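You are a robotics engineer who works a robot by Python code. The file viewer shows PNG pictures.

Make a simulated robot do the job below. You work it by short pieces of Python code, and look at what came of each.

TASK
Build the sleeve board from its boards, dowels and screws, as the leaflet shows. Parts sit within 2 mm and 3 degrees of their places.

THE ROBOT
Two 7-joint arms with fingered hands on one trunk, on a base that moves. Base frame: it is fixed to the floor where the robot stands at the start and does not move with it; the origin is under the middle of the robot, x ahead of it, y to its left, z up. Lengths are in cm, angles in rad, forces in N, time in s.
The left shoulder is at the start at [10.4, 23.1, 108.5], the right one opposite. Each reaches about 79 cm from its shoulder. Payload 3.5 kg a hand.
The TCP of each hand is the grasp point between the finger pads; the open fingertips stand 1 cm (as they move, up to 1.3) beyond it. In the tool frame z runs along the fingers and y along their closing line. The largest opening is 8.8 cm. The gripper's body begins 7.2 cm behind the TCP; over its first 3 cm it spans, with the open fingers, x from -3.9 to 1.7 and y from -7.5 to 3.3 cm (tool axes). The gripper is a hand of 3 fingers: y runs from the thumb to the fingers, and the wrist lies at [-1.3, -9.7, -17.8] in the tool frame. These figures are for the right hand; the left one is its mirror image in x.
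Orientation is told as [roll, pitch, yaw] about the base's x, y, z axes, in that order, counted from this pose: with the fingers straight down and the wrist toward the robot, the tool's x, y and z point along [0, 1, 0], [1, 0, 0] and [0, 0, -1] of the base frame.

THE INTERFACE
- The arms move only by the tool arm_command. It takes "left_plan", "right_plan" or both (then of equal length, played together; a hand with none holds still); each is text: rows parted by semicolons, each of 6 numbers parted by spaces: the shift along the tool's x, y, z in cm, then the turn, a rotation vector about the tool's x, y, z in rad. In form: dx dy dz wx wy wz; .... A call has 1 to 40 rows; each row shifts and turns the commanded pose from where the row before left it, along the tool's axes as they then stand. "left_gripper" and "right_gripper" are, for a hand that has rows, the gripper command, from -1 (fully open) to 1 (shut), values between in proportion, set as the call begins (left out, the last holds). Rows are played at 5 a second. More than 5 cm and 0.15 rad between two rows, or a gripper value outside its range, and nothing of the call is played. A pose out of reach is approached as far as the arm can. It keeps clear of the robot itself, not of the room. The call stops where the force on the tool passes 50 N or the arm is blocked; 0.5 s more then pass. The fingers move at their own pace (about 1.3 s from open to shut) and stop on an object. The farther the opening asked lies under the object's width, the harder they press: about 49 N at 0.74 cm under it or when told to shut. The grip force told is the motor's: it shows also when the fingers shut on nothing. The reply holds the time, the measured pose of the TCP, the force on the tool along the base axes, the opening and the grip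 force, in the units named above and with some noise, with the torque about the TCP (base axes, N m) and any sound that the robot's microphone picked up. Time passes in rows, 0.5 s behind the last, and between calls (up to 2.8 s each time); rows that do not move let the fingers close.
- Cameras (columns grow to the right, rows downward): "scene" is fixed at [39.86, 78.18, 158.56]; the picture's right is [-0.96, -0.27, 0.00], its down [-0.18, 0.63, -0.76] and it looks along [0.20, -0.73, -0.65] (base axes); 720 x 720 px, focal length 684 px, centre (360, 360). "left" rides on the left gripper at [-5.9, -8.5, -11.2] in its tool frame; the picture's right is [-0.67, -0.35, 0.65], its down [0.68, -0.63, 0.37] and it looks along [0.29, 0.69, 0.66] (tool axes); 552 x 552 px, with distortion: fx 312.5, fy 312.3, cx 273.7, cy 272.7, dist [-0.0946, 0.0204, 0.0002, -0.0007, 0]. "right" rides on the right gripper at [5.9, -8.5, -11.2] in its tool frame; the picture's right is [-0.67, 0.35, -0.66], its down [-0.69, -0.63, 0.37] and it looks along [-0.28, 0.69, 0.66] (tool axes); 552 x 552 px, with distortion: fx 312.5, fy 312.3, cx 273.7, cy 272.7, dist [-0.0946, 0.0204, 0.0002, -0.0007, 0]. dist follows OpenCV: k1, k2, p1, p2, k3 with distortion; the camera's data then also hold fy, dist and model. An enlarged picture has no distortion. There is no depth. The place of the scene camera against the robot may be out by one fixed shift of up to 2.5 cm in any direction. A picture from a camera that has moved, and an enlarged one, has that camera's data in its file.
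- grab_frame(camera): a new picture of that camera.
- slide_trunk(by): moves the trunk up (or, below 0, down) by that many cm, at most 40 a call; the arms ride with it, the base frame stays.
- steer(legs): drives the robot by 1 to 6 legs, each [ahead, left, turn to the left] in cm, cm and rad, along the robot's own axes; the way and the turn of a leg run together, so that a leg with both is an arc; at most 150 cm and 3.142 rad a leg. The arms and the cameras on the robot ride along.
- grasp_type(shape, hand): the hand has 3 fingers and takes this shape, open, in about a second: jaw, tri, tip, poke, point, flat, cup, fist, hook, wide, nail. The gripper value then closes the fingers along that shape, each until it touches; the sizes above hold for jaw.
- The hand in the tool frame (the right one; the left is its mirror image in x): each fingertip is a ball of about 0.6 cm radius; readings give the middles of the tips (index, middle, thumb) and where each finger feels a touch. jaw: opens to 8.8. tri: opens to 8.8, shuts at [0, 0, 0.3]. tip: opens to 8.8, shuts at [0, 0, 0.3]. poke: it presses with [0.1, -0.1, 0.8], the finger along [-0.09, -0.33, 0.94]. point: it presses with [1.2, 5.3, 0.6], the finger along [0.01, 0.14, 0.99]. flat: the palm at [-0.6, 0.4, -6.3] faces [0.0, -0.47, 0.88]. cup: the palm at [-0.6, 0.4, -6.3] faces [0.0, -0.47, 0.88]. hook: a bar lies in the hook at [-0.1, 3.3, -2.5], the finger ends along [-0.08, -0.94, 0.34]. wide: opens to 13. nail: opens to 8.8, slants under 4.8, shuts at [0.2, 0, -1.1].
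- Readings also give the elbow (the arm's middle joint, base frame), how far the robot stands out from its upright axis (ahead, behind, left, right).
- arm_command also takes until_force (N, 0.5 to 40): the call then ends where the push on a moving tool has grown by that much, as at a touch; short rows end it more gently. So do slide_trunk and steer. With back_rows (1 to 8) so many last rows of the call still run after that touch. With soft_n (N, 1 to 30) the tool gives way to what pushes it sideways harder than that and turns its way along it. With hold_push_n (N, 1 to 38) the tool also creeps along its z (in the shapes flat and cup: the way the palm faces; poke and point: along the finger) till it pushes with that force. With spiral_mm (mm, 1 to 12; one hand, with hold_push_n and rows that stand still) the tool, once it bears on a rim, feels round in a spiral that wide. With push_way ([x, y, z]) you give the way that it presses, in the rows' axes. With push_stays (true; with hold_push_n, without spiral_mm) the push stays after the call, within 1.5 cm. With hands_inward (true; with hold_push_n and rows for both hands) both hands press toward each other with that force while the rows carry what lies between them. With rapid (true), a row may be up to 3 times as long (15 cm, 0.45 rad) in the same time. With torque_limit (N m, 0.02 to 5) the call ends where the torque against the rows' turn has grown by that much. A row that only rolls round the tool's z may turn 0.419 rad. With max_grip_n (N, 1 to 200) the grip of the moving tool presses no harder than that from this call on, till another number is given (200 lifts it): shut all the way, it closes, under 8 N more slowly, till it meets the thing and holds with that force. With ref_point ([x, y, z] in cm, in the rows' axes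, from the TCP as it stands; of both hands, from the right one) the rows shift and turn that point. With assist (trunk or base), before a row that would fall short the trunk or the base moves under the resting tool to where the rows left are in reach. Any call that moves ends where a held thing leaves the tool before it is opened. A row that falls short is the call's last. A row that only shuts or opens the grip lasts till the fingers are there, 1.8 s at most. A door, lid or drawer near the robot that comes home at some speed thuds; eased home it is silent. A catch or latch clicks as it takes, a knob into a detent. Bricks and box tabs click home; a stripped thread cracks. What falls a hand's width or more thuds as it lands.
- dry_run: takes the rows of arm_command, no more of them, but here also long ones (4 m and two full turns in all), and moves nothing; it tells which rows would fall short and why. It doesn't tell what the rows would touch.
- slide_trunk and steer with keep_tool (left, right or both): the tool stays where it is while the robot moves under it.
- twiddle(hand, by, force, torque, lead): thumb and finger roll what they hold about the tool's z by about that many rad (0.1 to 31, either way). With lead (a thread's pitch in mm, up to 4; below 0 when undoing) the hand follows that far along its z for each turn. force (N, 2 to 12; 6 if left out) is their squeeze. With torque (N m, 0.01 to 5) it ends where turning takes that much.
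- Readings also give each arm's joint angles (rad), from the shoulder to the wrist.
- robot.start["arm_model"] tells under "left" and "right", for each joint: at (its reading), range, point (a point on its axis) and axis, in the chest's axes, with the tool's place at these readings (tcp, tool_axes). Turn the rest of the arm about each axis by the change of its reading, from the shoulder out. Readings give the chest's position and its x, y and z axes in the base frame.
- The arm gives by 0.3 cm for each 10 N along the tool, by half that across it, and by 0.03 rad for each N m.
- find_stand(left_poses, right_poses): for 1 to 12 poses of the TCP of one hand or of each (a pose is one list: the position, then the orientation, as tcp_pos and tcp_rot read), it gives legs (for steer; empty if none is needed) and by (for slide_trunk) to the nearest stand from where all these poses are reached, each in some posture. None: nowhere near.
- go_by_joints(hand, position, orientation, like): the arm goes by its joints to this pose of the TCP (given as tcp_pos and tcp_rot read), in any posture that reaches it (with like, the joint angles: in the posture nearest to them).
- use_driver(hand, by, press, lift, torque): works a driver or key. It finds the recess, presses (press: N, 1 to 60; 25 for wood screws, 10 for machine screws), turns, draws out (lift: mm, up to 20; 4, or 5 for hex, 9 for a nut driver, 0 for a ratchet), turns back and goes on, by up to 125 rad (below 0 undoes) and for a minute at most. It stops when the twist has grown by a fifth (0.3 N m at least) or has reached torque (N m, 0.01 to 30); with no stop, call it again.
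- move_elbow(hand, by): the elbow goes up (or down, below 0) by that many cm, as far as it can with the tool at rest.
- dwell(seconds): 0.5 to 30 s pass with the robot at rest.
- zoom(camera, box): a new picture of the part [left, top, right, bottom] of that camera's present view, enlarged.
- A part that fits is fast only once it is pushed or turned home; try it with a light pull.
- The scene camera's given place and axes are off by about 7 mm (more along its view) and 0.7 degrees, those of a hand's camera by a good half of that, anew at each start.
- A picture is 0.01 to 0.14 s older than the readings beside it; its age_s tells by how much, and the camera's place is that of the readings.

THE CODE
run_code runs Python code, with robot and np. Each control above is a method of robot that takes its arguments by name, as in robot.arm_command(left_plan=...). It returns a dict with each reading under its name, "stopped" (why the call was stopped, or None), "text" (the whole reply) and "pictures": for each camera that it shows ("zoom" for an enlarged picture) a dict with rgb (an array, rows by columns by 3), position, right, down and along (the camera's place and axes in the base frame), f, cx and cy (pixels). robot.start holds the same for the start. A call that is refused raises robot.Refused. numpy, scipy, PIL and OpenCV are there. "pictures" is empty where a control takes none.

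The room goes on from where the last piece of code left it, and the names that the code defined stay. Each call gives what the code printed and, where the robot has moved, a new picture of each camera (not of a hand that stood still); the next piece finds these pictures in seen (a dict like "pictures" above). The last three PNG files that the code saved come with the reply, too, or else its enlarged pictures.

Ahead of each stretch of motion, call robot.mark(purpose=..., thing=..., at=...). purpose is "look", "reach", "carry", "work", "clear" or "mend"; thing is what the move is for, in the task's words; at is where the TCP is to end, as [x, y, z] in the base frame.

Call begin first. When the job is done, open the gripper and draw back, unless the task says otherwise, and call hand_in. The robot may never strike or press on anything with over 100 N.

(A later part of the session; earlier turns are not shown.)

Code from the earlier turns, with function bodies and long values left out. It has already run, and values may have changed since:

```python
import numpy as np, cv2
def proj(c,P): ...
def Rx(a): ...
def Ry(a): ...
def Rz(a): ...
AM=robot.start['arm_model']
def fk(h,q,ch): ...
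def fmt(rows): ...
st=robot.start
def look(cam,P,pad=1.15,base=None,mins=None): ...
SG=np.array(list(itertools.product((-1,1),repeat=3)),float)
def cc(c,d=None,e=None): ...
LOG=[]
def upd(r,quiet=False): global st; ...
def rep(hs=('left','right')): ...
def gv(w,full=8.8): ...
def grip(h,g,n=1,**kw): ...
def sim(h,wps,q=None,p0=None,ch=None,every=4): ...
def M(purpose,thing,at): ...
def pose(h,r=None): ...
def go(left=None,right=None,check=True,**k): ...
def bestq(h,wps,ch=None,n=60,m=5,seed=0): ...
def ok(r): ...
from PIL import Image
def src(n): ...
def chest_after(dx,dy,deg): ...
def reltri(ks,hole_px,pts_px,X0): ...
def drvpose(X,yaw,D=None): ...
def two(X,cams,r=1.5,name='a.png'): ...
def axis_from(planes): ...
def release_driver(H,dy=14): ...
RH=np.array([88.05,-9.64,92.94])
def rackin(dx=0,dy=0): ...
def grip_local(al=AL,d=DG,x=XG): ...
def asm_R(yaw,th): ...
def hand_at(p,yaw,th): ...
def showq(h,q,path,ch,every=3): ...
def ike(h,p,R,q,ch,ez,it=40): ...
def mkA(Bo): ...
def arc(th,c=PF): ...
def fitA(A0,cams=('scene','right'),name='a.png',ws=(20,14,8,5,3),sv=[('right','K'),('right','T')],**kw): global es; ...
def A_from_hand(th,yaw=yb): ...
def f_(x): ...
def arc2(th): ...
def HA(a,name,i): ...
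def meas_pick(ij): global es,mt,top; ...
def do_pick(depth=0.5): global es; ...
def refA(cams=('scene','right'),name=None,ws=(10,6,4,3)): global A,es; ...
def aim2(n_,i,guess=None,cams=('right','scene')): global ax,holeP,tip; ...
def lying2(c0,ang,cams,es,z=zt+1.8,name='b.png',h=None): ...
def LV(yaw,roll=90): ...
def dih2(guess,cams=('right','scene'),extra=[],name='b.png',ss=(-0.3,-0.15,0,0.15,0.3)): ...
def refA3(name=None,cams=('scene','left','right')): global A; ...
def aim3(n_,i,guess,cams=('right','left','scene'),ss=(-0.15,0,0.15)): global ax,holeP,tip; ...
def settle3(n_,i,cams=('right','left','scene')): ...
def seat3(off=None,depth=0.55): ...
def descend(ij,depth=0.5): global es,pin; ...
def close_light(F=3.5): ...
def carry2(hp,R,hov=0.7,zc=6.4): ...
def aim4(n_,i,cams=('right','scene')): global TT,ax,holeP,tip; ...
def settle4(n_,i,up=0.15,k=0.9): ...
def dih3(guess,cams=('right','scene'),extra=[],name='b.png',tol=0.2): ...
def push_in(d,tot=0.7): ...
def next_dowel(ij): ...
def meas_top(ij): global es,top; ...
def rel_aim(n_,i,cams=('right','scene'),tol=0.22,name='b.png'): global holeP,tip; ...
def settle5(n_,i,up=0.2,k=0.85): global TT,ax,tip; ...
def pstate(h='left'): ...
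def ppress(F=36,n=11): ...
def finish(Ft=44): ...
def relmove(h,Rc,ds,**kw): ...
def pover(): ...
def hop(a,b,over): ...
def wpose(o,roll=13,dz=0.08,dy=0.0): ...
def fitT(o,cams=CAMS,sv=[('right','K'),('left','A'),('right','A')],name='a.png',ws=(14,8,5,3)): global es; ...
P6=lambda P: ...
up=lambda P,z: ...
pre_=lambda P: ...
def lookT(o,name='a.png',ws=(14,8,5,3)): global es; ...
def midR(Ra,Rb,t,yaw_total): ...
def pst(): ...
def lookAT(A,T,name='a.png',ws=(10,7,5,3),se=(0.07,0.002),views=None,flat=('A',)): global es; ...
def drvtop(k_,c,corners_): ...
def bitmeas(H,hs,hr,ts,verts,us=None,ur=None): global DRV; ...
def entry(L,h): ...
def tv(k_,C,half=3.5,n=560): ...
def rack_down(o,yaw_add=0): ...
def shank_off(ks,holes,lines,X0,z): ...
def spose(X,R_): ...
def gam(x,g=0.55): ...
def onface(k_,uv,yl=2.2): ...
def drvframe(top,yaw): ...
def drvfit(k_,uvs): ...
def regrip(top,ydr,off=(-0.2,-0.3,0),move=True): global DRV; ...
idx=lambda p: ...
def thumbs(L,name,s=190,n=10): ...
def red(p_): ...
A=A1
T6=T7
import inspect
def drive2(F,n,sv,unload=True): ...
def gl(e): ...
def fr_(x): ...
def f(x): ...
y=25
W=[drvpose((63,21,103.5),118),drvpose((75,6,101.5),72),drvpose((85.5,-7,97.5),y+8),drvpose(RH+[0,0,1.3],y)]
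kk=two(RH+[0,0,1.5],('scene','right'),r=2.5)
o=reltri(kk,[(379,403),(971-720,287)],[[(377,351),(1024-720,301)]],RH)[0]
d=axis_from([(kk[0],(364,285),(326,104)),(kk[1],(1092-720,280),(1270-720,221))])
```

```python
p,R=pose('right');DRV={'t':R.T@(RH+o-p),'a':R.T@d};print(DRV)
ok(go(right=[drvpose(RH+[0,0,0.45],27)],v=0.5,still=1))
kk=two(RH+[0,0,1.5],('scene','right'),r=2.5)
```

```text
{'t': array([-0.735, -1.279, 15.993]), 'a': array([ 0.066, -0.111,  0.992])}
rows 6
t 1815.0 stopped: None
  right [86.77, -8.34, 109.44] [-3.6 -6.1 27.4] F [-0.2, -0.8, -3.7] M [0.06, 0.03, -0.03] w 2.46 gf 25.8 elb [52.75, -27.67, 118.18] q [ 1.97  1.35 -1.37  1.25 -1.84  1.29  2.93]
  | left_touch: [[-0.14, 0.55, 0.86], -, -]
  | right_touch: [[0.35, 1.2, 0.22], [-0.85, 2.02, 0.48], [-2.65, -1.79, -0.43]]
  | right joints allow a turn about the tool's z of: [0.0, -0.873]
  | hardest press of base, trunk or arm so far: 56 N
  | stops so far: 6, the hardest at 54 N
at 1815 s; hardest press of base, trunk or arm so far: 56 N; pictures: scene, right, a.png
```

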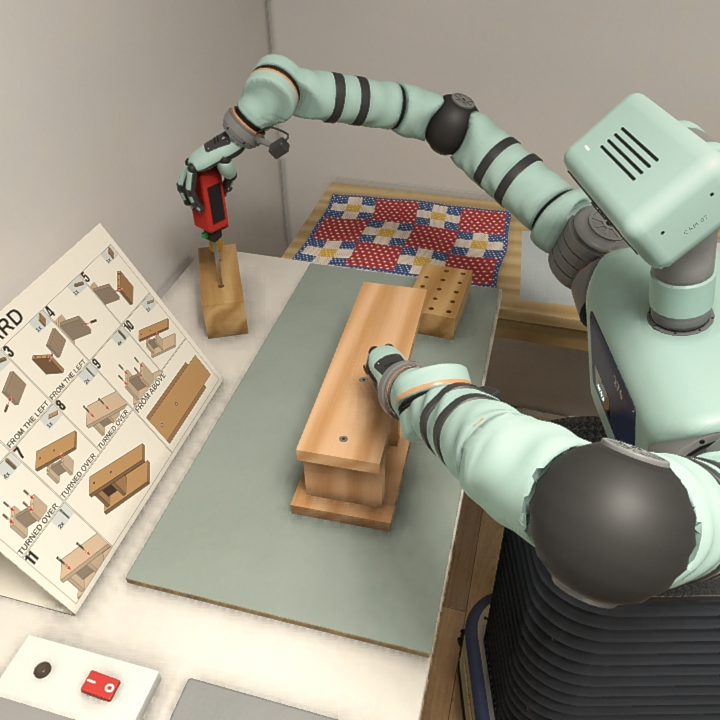

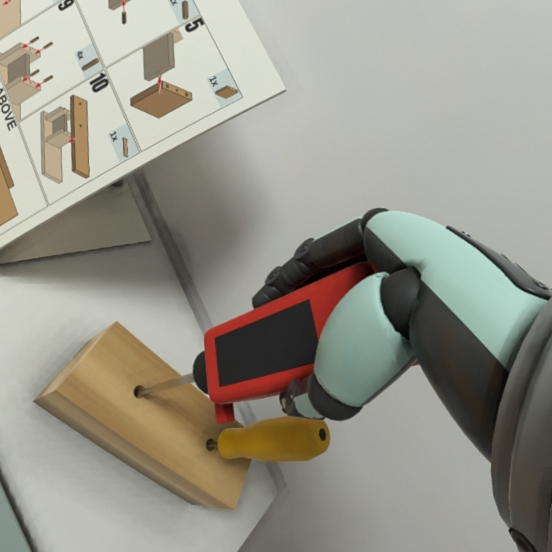

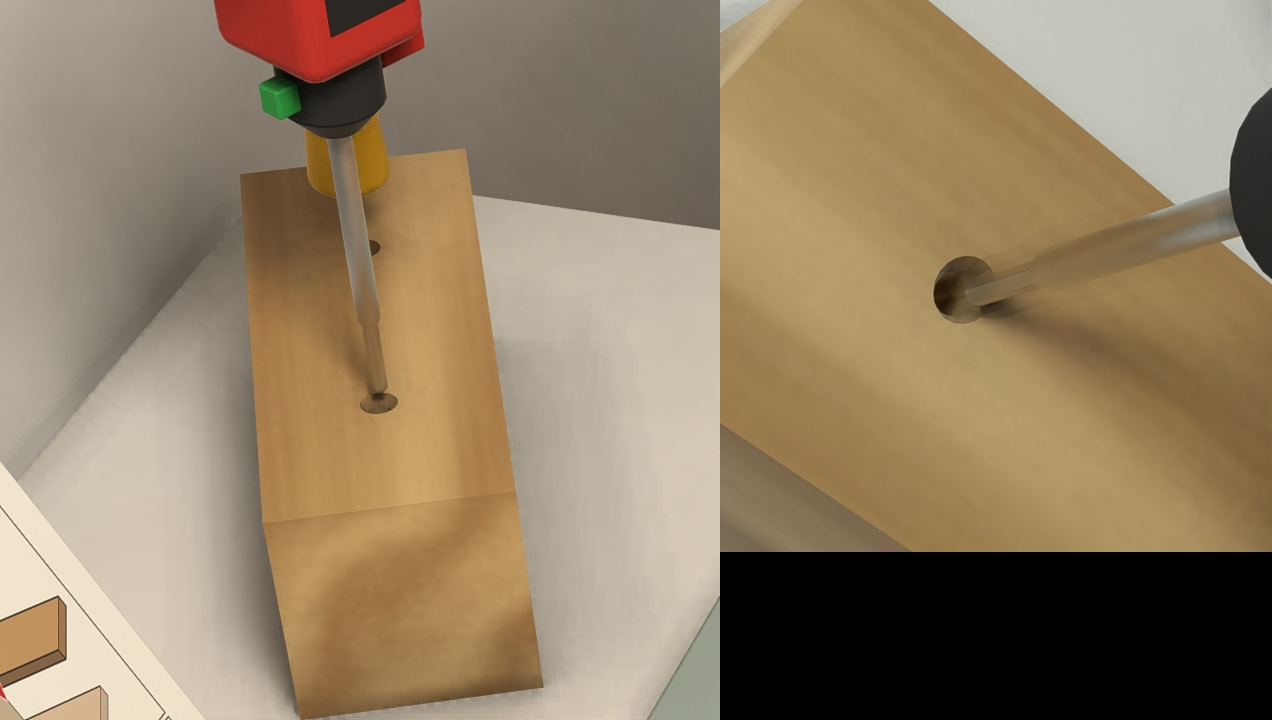

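```python
o=reltri(kk,[(379,403),(965-720,289)],[[(380,391),(968-720,297)]],RH)[0]
d=axis_from([(kk[0],(369,322),(340,140)),(kk[1],(1035-720,273),(1229-720,213))])
p,R=pose('right');DRV={'t':R.T@(RH+o-p),'a':R.T@d}
if np.hypot(*o[:2])<0.3:
    R_=R;rows=[np.r_[R_.T@np.array([-o[0]/2,-o[1]/2,-0.05]),0,0,0]]*2+[np.r_[R_.T@np.array([0,0,-0.3]),0,0,0]]+[np.r_[R_.T@np.array([0,0,-0.5]),0,0,0]]*15
    r=ok(upd(robot.arm_command(right_plan=fmt(rows),until_force=6),True));rep(('right',));t=pose('right')[0]+pose('right')[1]@DRV['t']-RH;print('tip',t)
    kk=two(RH+[0,0,1.5],('scene','right'),r=3.5)
```

```text
[-0.104 -0.099  0.34 ] [0.064, 0.064]
axis [ 0.001  0.008 -1.   ] lean [0.1 0.5] cond [1.29 0.57]
t 1819.1 stopped: stopped in row 18 (right hand): the force on the tool changed by as much as was asked; the commanded pose now lies on the row's line, as far along as the tool got
  right [86.83, -8.13, 102.49] [-3.8 -6.1 27.3] F [0.4, 0.4, -2.2] M [0.03, 0.05, 0.0] w 2.38 gf 25.8 elb [53.33, -28.97, 112.04] q [ 1.59  1.33 -0.99  1.36 -2.07  1.3   3.  ]
  | left_touch: [[-0.1, 0.63, 0.81], -, -]
  | right_touch: [[0.29, 1.22, 0.27], [-0.79, 2.11, 0.47], [-2.56, -1.78, -0.45]]
  | right joints allow a turn about the tool's z of: [0.0, -1.047]
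  | hardest press of base, trunk or arm so far: 56 N
  | stops so far: 6, the hardest at 54 N
  | stopped in row 18 (right hand): the force on the tool changed by as much as was asked; the commanded pose now lies on the row's line, as far along as the tool got
tip [-0.031  0.045 -6.604]
at 1819 s; hardest press of base, trunk or arm so far: 56 N; pictures: scene, right, a.png
```

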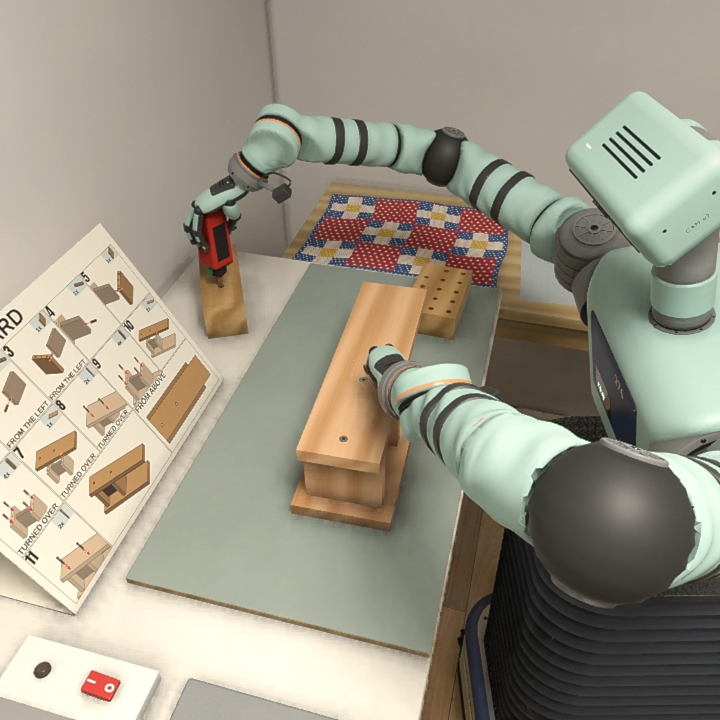

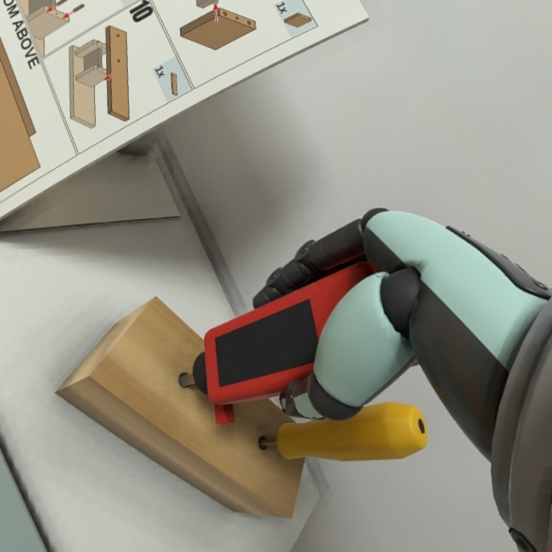

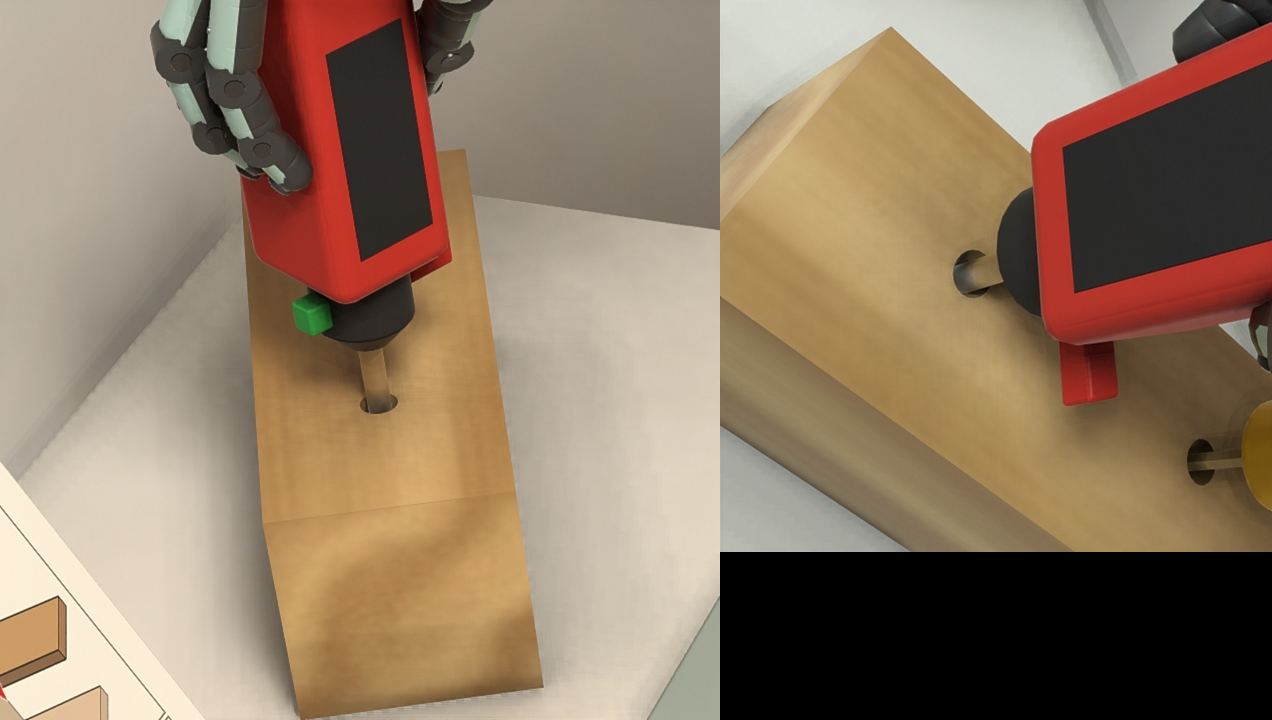

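```python
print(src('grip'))
M('clear','electric driver',pose('right')[0]+[-2,0,12])
grip('right',1,4,max_grip_n=4);print(st['right_fingertips'])
c_=look('scene',RH+np.array([0,0,9])+SG*7,1.0);ks=cc(c_);Image.fromarray(c_['rgb']).save('a.png')
```

```text
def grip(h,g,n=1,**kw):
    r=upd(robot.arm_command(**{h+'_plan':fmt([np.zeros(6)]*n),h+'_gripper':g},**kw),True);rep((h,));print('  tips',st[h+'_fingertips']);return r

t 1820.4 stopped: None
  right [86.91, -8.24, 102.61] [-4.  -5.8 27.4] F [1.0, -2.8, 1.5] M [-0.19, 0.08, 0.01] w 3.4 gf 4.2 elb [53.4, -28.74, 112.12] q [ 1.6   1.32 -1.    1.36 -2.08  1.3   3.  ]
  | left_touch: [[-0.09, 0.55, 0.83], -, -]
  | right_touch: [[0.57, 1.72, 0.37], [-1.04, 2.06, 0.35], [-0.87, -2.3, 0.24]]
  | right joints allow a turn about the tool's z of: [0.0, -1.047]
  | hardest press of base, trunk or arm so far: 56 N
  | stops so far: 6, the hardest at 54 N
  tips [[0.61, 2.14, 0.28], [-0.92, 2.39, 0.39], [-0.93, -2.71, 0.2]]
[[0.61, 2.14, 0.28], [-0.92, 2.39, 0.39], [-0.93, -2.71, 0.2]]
at 1820 s; hardest press of base, trunk or arm so far: 56 N; pictures: scene, right, a.png
```

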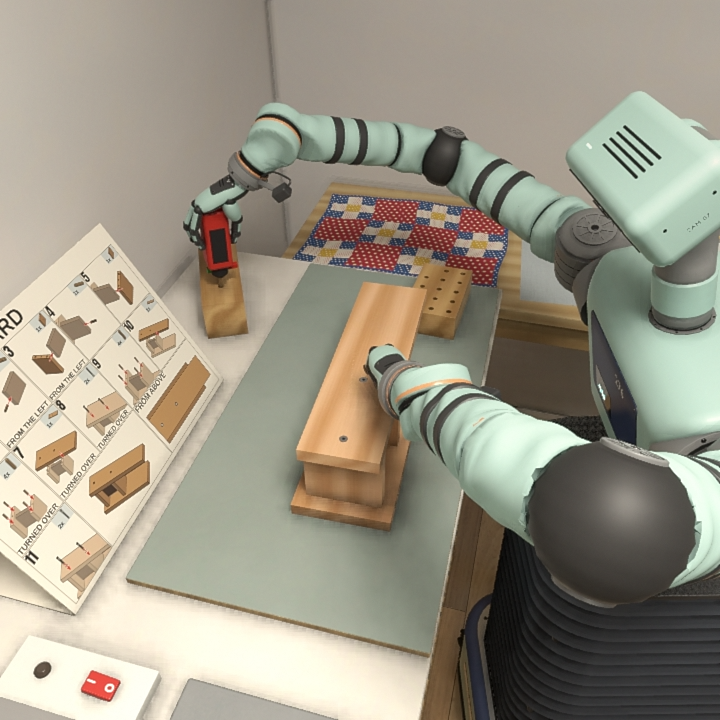

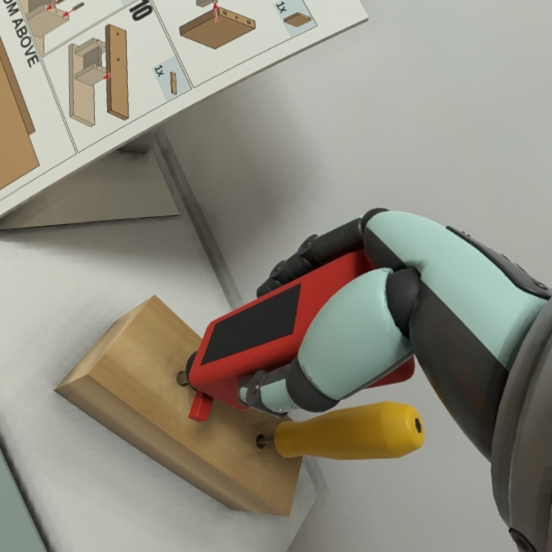

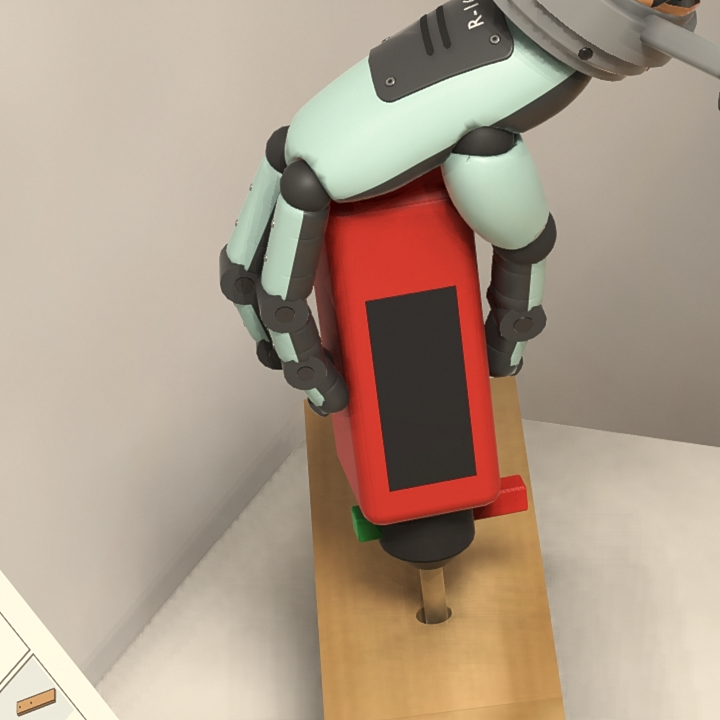

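```python
drvfit(ks,[(366,301),(456,286),(476,475),(389,492)])
p,R=pose('right')
grip('right',gv(7.6),3,max_grip_n=20)
ok(go(right=[(p+[0.15,-0.1,4],R),(p+[0.1,-0.1,9.0],Rz(3)@R)],v=2.0,until_force=6))
c_=look('scene',RH+np.array([0,0,9])+SG*7,1.0);ks=cc(c_);Image.fromarray(c_['rgb']).save('a.png')
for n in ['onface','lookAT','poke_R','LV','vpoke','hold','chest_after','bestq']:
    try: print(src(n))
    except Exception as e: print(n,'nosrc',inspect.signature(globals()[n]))
```

```text
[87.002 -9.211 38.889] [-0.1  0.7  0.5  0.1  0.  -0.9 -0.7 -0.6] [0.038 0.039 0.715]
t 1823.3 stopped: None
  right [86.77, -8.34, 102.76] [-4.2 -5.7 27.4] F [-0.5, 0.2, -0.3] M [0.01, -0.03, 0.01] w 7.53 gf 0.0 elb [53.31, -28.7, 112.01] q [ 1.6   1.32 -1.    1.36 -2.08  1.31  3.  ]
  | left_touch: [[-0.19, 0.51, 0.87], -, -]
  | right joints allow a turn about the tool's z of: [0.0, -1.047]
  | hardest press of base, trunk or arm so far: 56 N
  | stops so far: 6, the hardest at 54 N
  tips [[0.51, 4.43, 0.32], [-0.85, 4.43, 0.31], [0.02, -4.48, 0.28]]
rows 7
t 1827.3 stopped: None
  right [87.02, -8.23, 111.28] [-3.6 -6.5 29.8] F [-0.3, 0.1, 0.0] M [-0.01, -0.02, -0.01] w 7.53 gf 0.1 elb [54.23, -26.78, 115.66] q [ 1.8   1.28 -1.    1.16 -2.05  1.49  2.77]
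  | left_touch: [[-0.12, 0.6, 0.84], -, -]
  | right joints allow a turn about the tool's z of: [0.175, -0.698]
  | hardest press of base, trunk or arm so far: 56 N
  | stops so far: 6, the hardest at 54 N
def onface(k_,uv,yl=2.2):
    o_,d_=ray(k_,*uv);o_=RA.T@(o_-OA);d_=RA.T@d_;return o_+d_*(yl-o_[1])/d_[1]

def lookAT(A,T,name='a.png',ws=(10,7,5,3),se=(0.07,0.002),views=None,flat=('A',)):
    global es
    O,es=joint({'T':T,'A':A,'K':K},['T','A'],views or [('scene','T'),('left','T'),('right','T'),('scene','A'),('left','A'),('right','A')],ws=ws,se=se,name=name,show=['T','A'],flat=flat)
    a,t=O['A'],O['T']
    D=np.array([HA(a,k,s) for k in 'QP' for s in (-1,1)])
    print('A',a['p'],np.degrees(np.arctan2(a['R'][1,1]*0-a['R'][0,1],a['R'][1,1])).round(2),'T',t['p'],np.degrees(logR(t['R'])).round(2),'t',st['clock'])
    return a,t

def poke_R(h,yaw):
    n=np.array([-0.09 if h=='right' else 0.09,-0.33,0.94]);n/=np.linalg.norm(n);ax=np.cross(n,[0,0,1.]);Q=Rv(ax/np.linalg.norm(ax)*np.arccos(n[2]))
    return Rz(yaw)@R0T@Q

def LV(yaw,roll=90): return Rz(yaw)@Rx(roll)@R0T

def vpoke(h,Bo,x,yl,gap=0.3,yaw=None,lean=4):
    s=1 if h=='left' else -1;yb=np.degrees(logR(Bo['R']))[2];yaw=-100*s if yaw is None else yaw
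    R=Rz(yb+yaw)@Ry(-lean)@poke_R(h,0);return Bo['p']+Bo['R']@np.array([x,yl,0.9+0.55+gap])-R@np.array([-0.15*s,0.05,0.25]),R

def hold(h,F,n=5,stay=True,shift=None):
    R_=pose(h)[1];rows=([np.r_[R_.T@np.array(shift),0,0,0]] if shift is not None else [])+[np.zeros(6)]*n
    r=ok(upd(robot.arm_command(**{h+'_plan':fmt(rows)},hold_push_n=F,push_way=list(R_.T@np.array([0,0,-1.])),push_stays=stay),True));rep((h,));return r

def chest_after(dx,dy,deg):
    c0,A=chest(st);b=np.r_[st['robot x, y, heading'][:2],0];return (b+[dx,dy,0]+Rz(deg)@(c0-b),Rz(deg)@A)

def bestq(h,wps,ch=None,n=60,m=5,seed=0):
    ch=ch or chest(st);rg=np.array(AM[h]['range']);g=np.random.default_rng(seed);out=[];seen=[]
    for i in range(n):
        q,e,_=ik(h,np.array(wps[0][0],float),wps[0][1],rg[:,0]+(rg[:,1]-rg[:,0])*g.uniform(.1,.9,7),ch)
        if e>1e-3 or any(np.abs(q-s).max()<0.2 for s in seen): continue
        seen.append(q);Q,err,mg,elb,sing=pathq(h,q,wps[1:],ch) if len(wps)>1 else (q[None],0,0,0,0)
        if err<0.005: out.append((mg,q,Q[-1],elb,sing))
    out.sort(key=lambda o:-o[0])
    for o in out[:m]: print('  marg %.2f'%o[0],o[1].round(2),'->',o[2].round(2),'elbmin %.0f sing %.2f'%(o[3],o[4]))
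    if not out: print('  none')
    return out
at 1827 s; hardest press of base, trunk or arm so far: 56 N; pictures: scene, right, a.png
```

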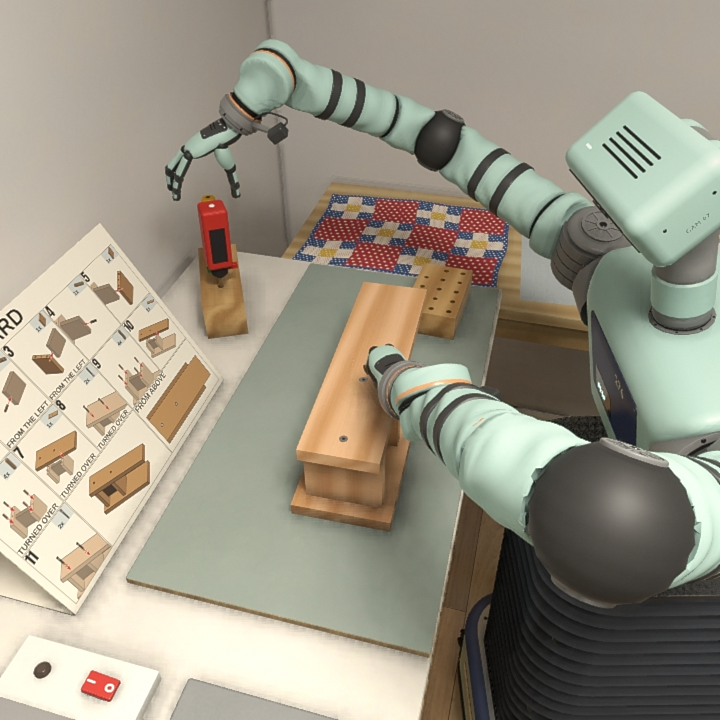

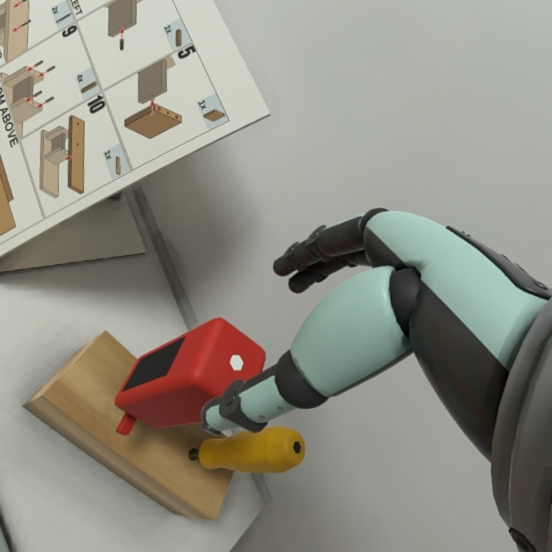

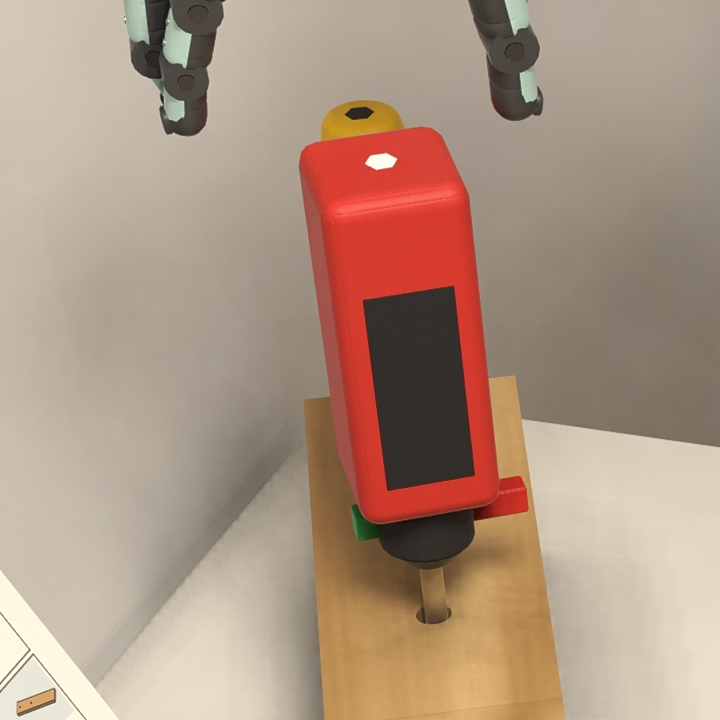

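```python
A,T6=lookAT(A,T6,views=[('scene','T'),('left','T'),('scene','A'),('left','A')],name='b.png')
RA=A['R'].copy();OA=np.r_[A['p'][:2],0.];print(RA.round(3),OA)
WC=OA+RA@np.array([-0.9,7.0,93.45])
c_=look('left',WC+SG*4.5,1.0);kl=cc(c_);Image.fromarray(c_['rgb']).resize((1104,1104),Image.BICUBIC).save('a.png')
```

```text
T [56.171 10.332 98.851] d [-0.025 -0.021  0.01 ] drot [-0.03 -0.05 -0.32] sd [0.013 0.026 0.026] [0.05 0.17 0.04]
A [56.058 13.318 88.058] d [ 0.003 -0.021  0.   ] drot [-0.   -0.   -0.32] sd [0.012 0.01  1.   ] [5.73 5.73 0.06]
 e left [-0.006 -0.035  0.022] [-0.9  0.3  0.5]
  [('s:T', 8, 0.07), ('l:T', 5, 0.11), ('s:A', 18, 0.22), ('l:A', 9, 0.14)]
A [56.058 13.318 88.058] 2.15 T [56.171 10.332 98.851] [-0.06 -0.05  2.17] t 1827.3
[[-0.999 -0.037  0.   ]
 [-0.037  0.999 -0.001]
 [-0.    -0.001 -1.   ]] [56.058 13.318  0.   ]
at 1827 s; hardest press of base, trunk or arm so far: 56 N; pictures: b.png, a.png
```

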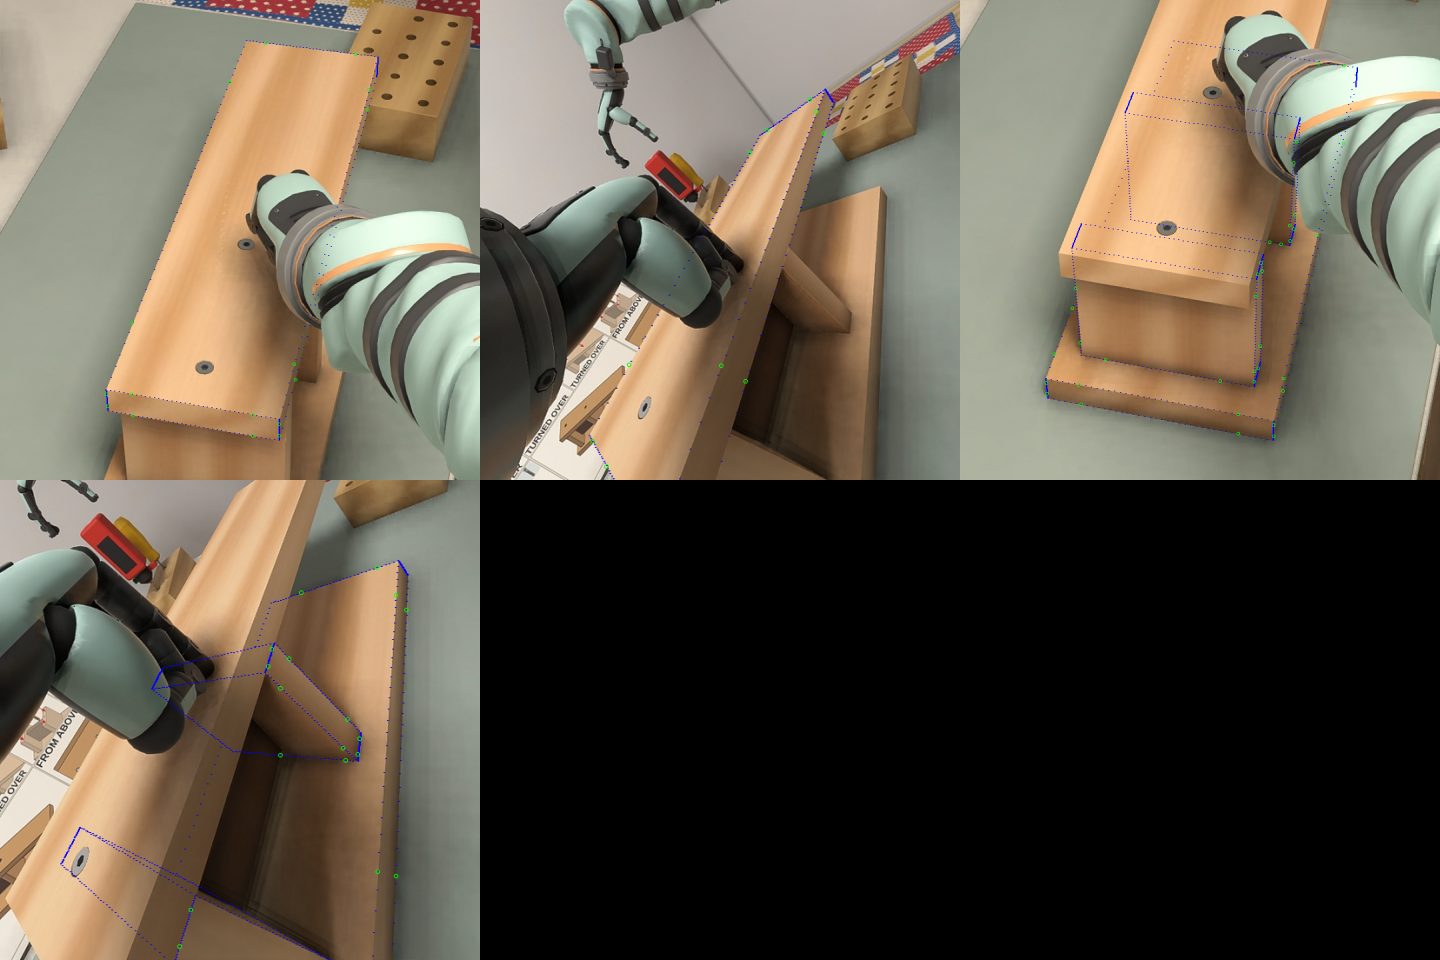

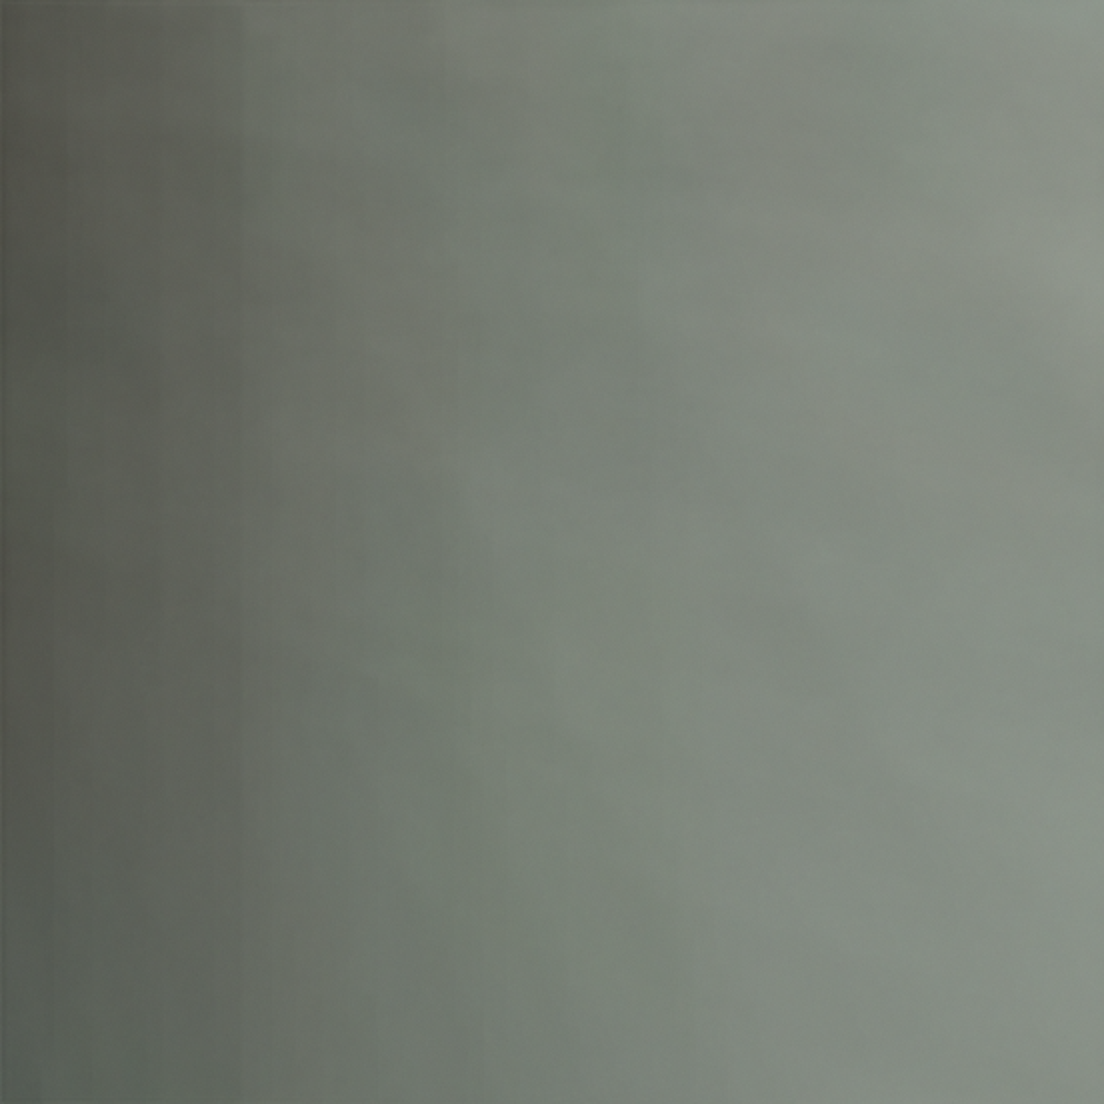

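```python
def setA():
    global RA,OA
    RA=Rz(np.degrees(np.arctan2(-A['R'][0,1],A['R'][1,1])));OA=np.r_[A['p'][:2],0.]
setA()
LA=lambda x,y,z:OA+RA@np.array([x,y,z],float)
WC=LA(-0.9,5.0,92)
c_=look('left',WC+SG*3.5,1.0);kl=cc(c_)
im=c_['rgb'].astype(float);im=(255*np.clip(im/np.percentile(im,97),0,1)**0.55).astype(np.uint8)
im=np.array(Image.fromarray(im).resize((1104,1104),Image.BICUBIC))
import cv2
for P_ in [LA(-0.9,2.2,89.95),LA(-0.9,2.2,93.45),LA(-0.9,2.2,96.95),LA(-0.9,11.2,89.95),LA(-4.5,2.2,88.975),LA(0,2.2,88.975)]:
    u=proj(kl,P_[None])[0];print(u);cv2.circle(im,(int(2*u[0]),int(2*u[1])),3,(0,0,255),-1)
Image.fromarray(im).save('a.png')
```

```text
[357.521 168.337]
[272.916  95.728]
[177.012  13.421]
[254.902 605.671]
[518.14 197.96]
[349.673 184.735]
at 1827 s; hardest press of base, trunk or arm so far: 56 N; pictures: a.png
```

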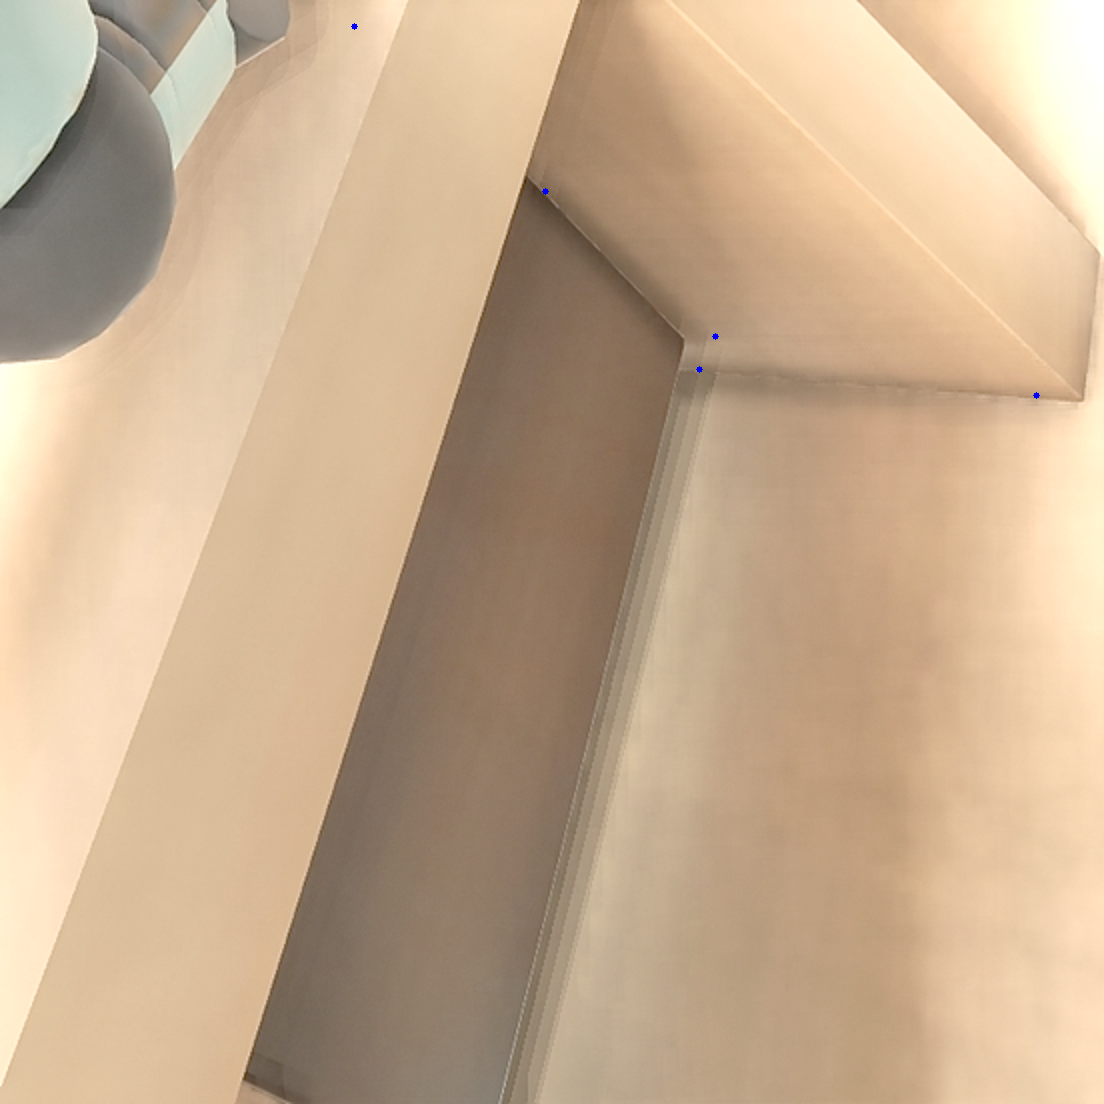

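```python
def tw(k_,web,post,sc=2.,yl=2.2):
    W_=np.array([onface(k_,(u/sc,v/sc),yl) for u,v in web]);P_=np.array([onface(k_,(u/sc,v/sc),yl) for u,v in post])
    an=lambda Q:np.degrees(np.polyfit(Q[:,2],Q[:,0],1)[0])
    print('web',W_[:,[0,2]].round(2).tolist(),'post',P_[:,[0,2]].round(2).tolist(),'web %.1f post %.1f twist %.1f'%(an(W_),an(P_),an(W_)-an(P_)));return an(W_)-an(P_)
tw(kl,[(685,339),(528,178)],[(1083,400),(668,0)])
print(pose('left'), st['chest position'])
print(AM['left']['range'])
```

```text
web [[-0.37, 89.83], [-0.87, 93.75]] post [[-5.02, 88.96], [-5.01, 96.82]] web -7.3 post 0.1 twist -7.4
(array([ 52.63,  16.79, 100.31]), array([[ 0.766,  0.616,  0.184],
       [ 0.638, -0.692, -0.338],
       [-0.08 ,  0.376, -0.923]])) [16.74, 8.87, 106.85]
[[-1.15192, 2.96706], [-0.40143, 2.56563], [-2.56563, 2.56563], [0.03491, 2.51327], [-2.86234, 2.86234], [-2.86234, 2.86234], [-3.00197, 3.00197]]
at 1827 s; hardest press of base, trunk or arm so far: 56 N; pictures: none, as the robot has not moved
```

```python
def HS(psi,pitch=0,roll=0):
    # left hand, camera up; tool z heading psi (deg), pitch up
    R0=np.array([[0,0,-1.],[0,1,0],[1,0,0]]).T   # columns x,y,z
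    return Rz(psi)@Ry(-pitch)@Rx(roll)@R0
print(HS(0),np.linalg.det(HS(0)), (HS(0,10)@[0,0,1]).round(2))
tipc=LA(-1.3-0.6,6.7,95.9)
for back,left_,turn in [(0,0,0),(12,0,0),(18,0,0),(24,0,0)]:
    hd=0.268;dx=-back*np.cos(hd)-left_*np.sin(hd);dy=-back*np.sin(hd)+left_*np.cos(hd)
    ch=chest_after(dx,dy,turn)
    for psi in (-15,-30):
        R_=HS(psi);P_=tipc-R_@np.array([-0.1,0.1,0.25])
        print('back',back,'psi',psi,'wrist',(P_+R_@[1.3,-9.7,-17.8]).round(1),'cam',(P_+R_@[-5.9,-8.5,-11.2]).round(1))
        bestq('left',[(P_-RA@[7,0,0],R_),(P_,R_)],ch=ch,n=30,m=3)
```

```text
[[ 0.  0.  1.]
 [ 0.  1.  0.]
 [-1.  0.  0.]] 1.0 [0.98 0.   0.17]
back 0 psi -15 wrist [33.9 15.1 94.5] cam [ 40.6  14.6 101.7]
  marg 0.13 [-0.03 -0.04 -1.1   2.46 -1.08 -1.33  2.65] -> [ 0.13 -0.16 -0.88  2.3  -0.94 -1.26  2.57] elbmin 77 sing 1.26
  marg 0.13 [-0.03 -0.04 -1.1   2.46  1.31  1.34 -1.24] -> [ 0.16 -0.13 -0.89  2.31  1.5   1.31 -1.27] elbmin 76 sing 1.31
  marg 0.12 [ 0.25  0.09 -1.17  2.46 -0.86 -1.75  2.86] -> [ 0.38  0.03 -0.96  2.32 -0.71 -1.65  2.83] elbmin 76 sing 1.65
back 0 psi -30 wrist [33.4 20.5 94.5] cam [ 39.7  18.2 101.7]
  none
back 12 psi -15 wrist [33.9 15.1 94.5] cam [ 40.6  14.6 101.7]
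  marg 0.36 [ 0.69  0.28 -0.94  2.26  1.56  1.95 -1.25] -> [ 0.87  0.31 -0.89  2.04  1.76  1.87 -1.07] elbmin 82 sing 1.87
  marg 0.32 [ 0.34 -0.06 -0.73  2.25  1.66  1.35 -1.27] -> [ 0.53 -0.08 -0.59  2.02  1.77  1.31 -1.19] elbmin 77 sing 1.31
  marg 0.17 [ 0.24 -0.18 -0.68  2.24 -0.8  -1.18  2.5 ] -> [ 0.44 -0.23 -0.51  2.02 -0.75 -1.12  2.51] elbmin 77 sing 1.12
back 12 psi -30 wrist [33.4 20.5 94.5] cam [ 39.7  18.2 101.7]
  marg 0.28 [ 0.27 -0.   -0.58  2.35 -0.37 -1.08  2.3 ] -> [ 0.47 -0.04 -0.46  2.12 -0.32 -1.02  2.32] elbmin 76 sing 1.02
  marg 0.27 [ 0.38  0.15 -0.65  2.35 -0.36 -1.23  2.54] -> [ 0.55  0.12 -0.55  2.12 -0.31 -1.15  2.56] elbmin 77 sing 1.15
  marg 0.25 [ 0.73  0.53 -0.93  2.37  1.96  1.68 -1.  ] -> [ 0.87  0.52 -0.89  2.14  2.12  1.54 -0.86] elbmin 84 sing 1.54
back 18 psi -15 wrist [33.9 15.1 94.5] cam [ 40.6  14.6 101.7]
  marg 0.53 [ 0.86  0.37 -0.91  2.11  1.76  1.91 -1.08] -> [ 1.01  0.36 -0.89  1.85  1.94  1.76 -0.89] elbmin 85 sing 1.76
  marg 0.51 [ 1.48  0.63 -1.51  2.12  1.83  2.55 -0.85] -> [ 1.5   0.59 -1.44  1.86  2.15  2.14 -0.56] elbmin 100 sing 2.14
  marg 0.39 [ 1.08  0.51 -1.11  2.11  0.15 -2.18 -2.63] -> [ 1.22  0.51 -1.14  1.86  0.16 -1.97 -2.61] elbmin 91 sing 1.97
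back 18 psi -30 wrist [33.4 20.5 94.5] cam [ 39.7  18.2 101.7]
  marg 0.46 [ 0.48  0.09 -0.5   2.18 -0.28 -1.1   2.44] -> [ 0.66  0.07 -0.42  1.92 -0.28 -1.    2.47] elbmin 78 sing 1.00
  marg 0.45 [ 0.57  0.24 -0.59  2.18  2.21  1.22 -1.15] -> [ 0.73  0.22 -0.53  1.93  2.29  1.11 -1.05] elbmin 80 sing 1.11
  marg 0.43 [ 1.02  0.7  -1.07  2.21  2.12  1.7  -0.72] -> [ 1.13  0.64 -1.05  1.94  2.27  1.49 -0.57] elbmin 91 sing 1.49
back 24 psi -15 wrist [33.9 15.1 94.5] cam [ 40.6  14.6 101.7]
  marg 0.73 [ 1.01  0.44 -0.93  1.92  1.95  1.81 -0.88] -> [ 1.14  0.39 -0.91  1.62  2.1   1.61 -0.7 ] elbmin 89 sing 1.61
  marg 0.51 [ 1.56  0.65 -1.54  1.93  2.17  2.2  -0.51] -> [ 1.55  0.56 -1.45  1.63  2.35  1.85 -0.36] elbmin 101 sing 1.85
  marg 0.46 [ 1.24  0.57 -1.18  1.93  0.22 -2.02 -2.54] -> [ 1.38  0.52 -1.23  1.63  0.2  -1.78 -2.54] elbmin 95 sing 1.78
back 24 psi -30 wrist [33.4 20.5 94.5] cam [ 39.7  18.2 101.7]
  marg 0.64 [ 1.59  0.81 -1.62  2.01  0.26 -1.73 -2.26] -> [ 1.67  0.72 -1.66  1.71  0.21 -1.48 -2.28] elbmin 106 sing 1.48
  marg 0.49 [ 0.7   0.26 -0.53  1.98  2.31  1.12 -1.06] -> [ 0.86  0.22 -0.49  1.69  2.37  0.97 -0.95] elbmin 82 sing 0.97
  marg 0.46 [ 1.26  0.77 -1.23  2.01  2.28  1.59 -0.44] -> [ 1.33  0.67 -1.21  1.71  2.4   1.35 -0.32] elbmin 97 sing 1.35
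at 1827 s; hardest press of base, trunk or arm so far: 56 N; pictures: none, as the robot has not moved
```

```python
hd=0.268
def trial(back,left_,psi,turn=0,mid=None):
    dx=-back*np.cos(hd)-left_*np.sin(hd);dy=-back*np.sin(hd)+left_*np.cos(hd)
    ch=chest_after(dx,dy,turn)
    q0=np.array(st['left_joint angles']);p0,R0=fk('left',q0,ch)[:2]
    R_=HS(psi);P_=tipc-R_@np.array([-0.1,0.1,0.25])
    print('back',back,'left',left_,'psi',psi,'start',p0.round(1))
    sim('left',[(p0+[0,0,3],R0),(P_-RA@[8,0,-1],R_),(P_,R_)],ch=ch,every=3)
trial(22,0,-25);trial(22,0,-35);trial(20,8,-25)
```

```text
back 22 left 0 psi -25 start [ 31.2  10.9 100.5]
0 [ 31.3  11.  103.4] q [ 2.6   1.14 -2.1   2.31  0.5  -0.13  1.84] elb [  8.  45. 129.] wr [ 23.  25. 116.] err 0.000
3 [ 33.9  12.5 102.2] q [ 2.06  1.27 -1.68  2.37  0.38 -0.45  2.09] elb [ 10.  51. 119.] wr [ 22.  27. 111.] err 0.000
6 [ 36.4  14.1 101. ] q [ 1.65  1.24 -1.4   2.39  0.17 -0.73  2.46] elb [ 10.  53. 111.] wr [ 22.  27. 106.] err 0.000
9 [38.9 15.6 99.9] q [ 1.39  1.12 -1.25  2.37  0.05 -1.03  2.77] elb [ 11.  53. 105.] wr [ 22.  26. 101.] err 0.000
12 [41.5 17.1 98.7] q [ 1.15  0.93 -1.09  2.3   0.   -1.3   2.97] elb [12. 50. 97.] wr [22. 24. 98.] err 0.000
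15 [44.  18.7 97.5] q [ 0.88  0.61 -0.84  2.19 -0.08 -1.43  2.97] elb [10. 44. 87.] wr [24. 21. 96.] err 0.000
18 [49.8 19.8 96.3] q [ 0.84  0.34 -0.67  1.93 -0.22 -1.35  2.97] elb [11. 37. 83.] wr [30. 19. 95.] err 0.000
19 [53.6 20.  95.8] q [ 0.9   0.31 -0.65  1.76 -0.25 -1.24  2.97] elb [13. 36. 84.] wr [33. 19. 95.] err 0.000
back 22 left 0 psi -35 start [ 31.2  10.9 100.5]
0 [ 31.4  11.  103.4] q [ 2.6   1.14 -2.1   2.31  0.5  -0.12  1.84] elb [  8.  45. 129.] wr [ 23.  25. 116.] err 0.000
3 [ 34.1  12.6 102.1] q [ 2.06  1.27 -1.68  2.35  0.39 -0.39  2.07] elb [  9.  51. 119.] wr [ 23.  27. 111.] err 0.000
6 [ 36.7  14.3 100.9] q [ 1.62  1.25 -1.36  2.35  0.18 -0.62  2.42] elb [ 10.  53. 111.] wr [ 23.  28. 106.] err 0.000
9 [39.4 15.9 99.7] q [ 1.32  1.14 -1.18  2.32  0.04 -0.86  2.73] elb [ 10.  53. 104.] wr [ 23.  28. 101.] err 0.000
12 [42.1 17.6 98.4] q [ 1.12  0.97 -1.05  2.26 -0.02 -1.1   2.97] elb [10. 51. 97.] wr [24. 26. 98.] err 0.000
15 [44.8 19.2 97.2] q [ 0.86  0.65 -0.78  2.16 -0.05 -1.23  2.97] elb [ 9. 45. 87.] wr [25. 23. 96.] err 0.000
18 [53.6 20.  95.8] q [ 0.94  0.47 -0.71  1.79 -0.14 -1.05  2.97] elb [13. 41. 87.] wr [34. 22. 95.] err 0.000
back 20 left 8 psi -25 start [ 31.   19.1 100.5]
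0 [ 31.2  19.1 103.4] q [ 2.59  1.14 -2.1   2.31  0.5  -0.13  1.84] elb [  8.  54. 129.] wr [ 23.  33. 116.] err 0.000
3 [ 33.7  19.2 102.2] q [ 2.07  1.21 -1.67  2.37  0.39 -0.51  2.13] elb [ 11.  59. 119.] wr [ 22.  34. 111.] err 0.000
6 [ 36.3  19.3 101. ] q [ 1.7   1.13 -1.43  2.38  0.22 -0.86  2.49] elb [ 13.  59. 111.] wr [ 22.  33. 106.] err 0.000
9 [38.9 19.4 99.9] q [ 1.46  0.96 -1.3   2.35  0.12 -1.2   2.79] elb [ 15.  58. 104.] wr [ 22.  30. 101.] err 0.000
12 [41.4 19.5 98.7] q [ 1.22  0.73 -1.15  2.25  0.05 -1.48  2.97] elb [16. 54. 95.] wr [22. 26. 98.] err 0.000
15 [44.  19.6 97.5] q [ 0.95  0.38 -0.93  2.09 -0.14 -1.57  2.97] elb [13. 46. 85.] wr [24. 22. 96.] err 0.000
18 [49.8 19.8 96.3] q [ 0.88  0.1  -0.74  1.8  -0.35 -1.41  2.97] elb [13. 38. 83.] wr [30. 19. 95.] err 0.000
19 [53.6 20.  95.8] q [ 0.94  0.07 -0.68  1.63 -0.4  -1.29  2.97] elb [14. 37. 84.] wr [33. 19. 95.] err 0.000
at 1827 s; hardest press of base, trunk or arm so far: 56 N; pictures: none, as the robot has not moved
```

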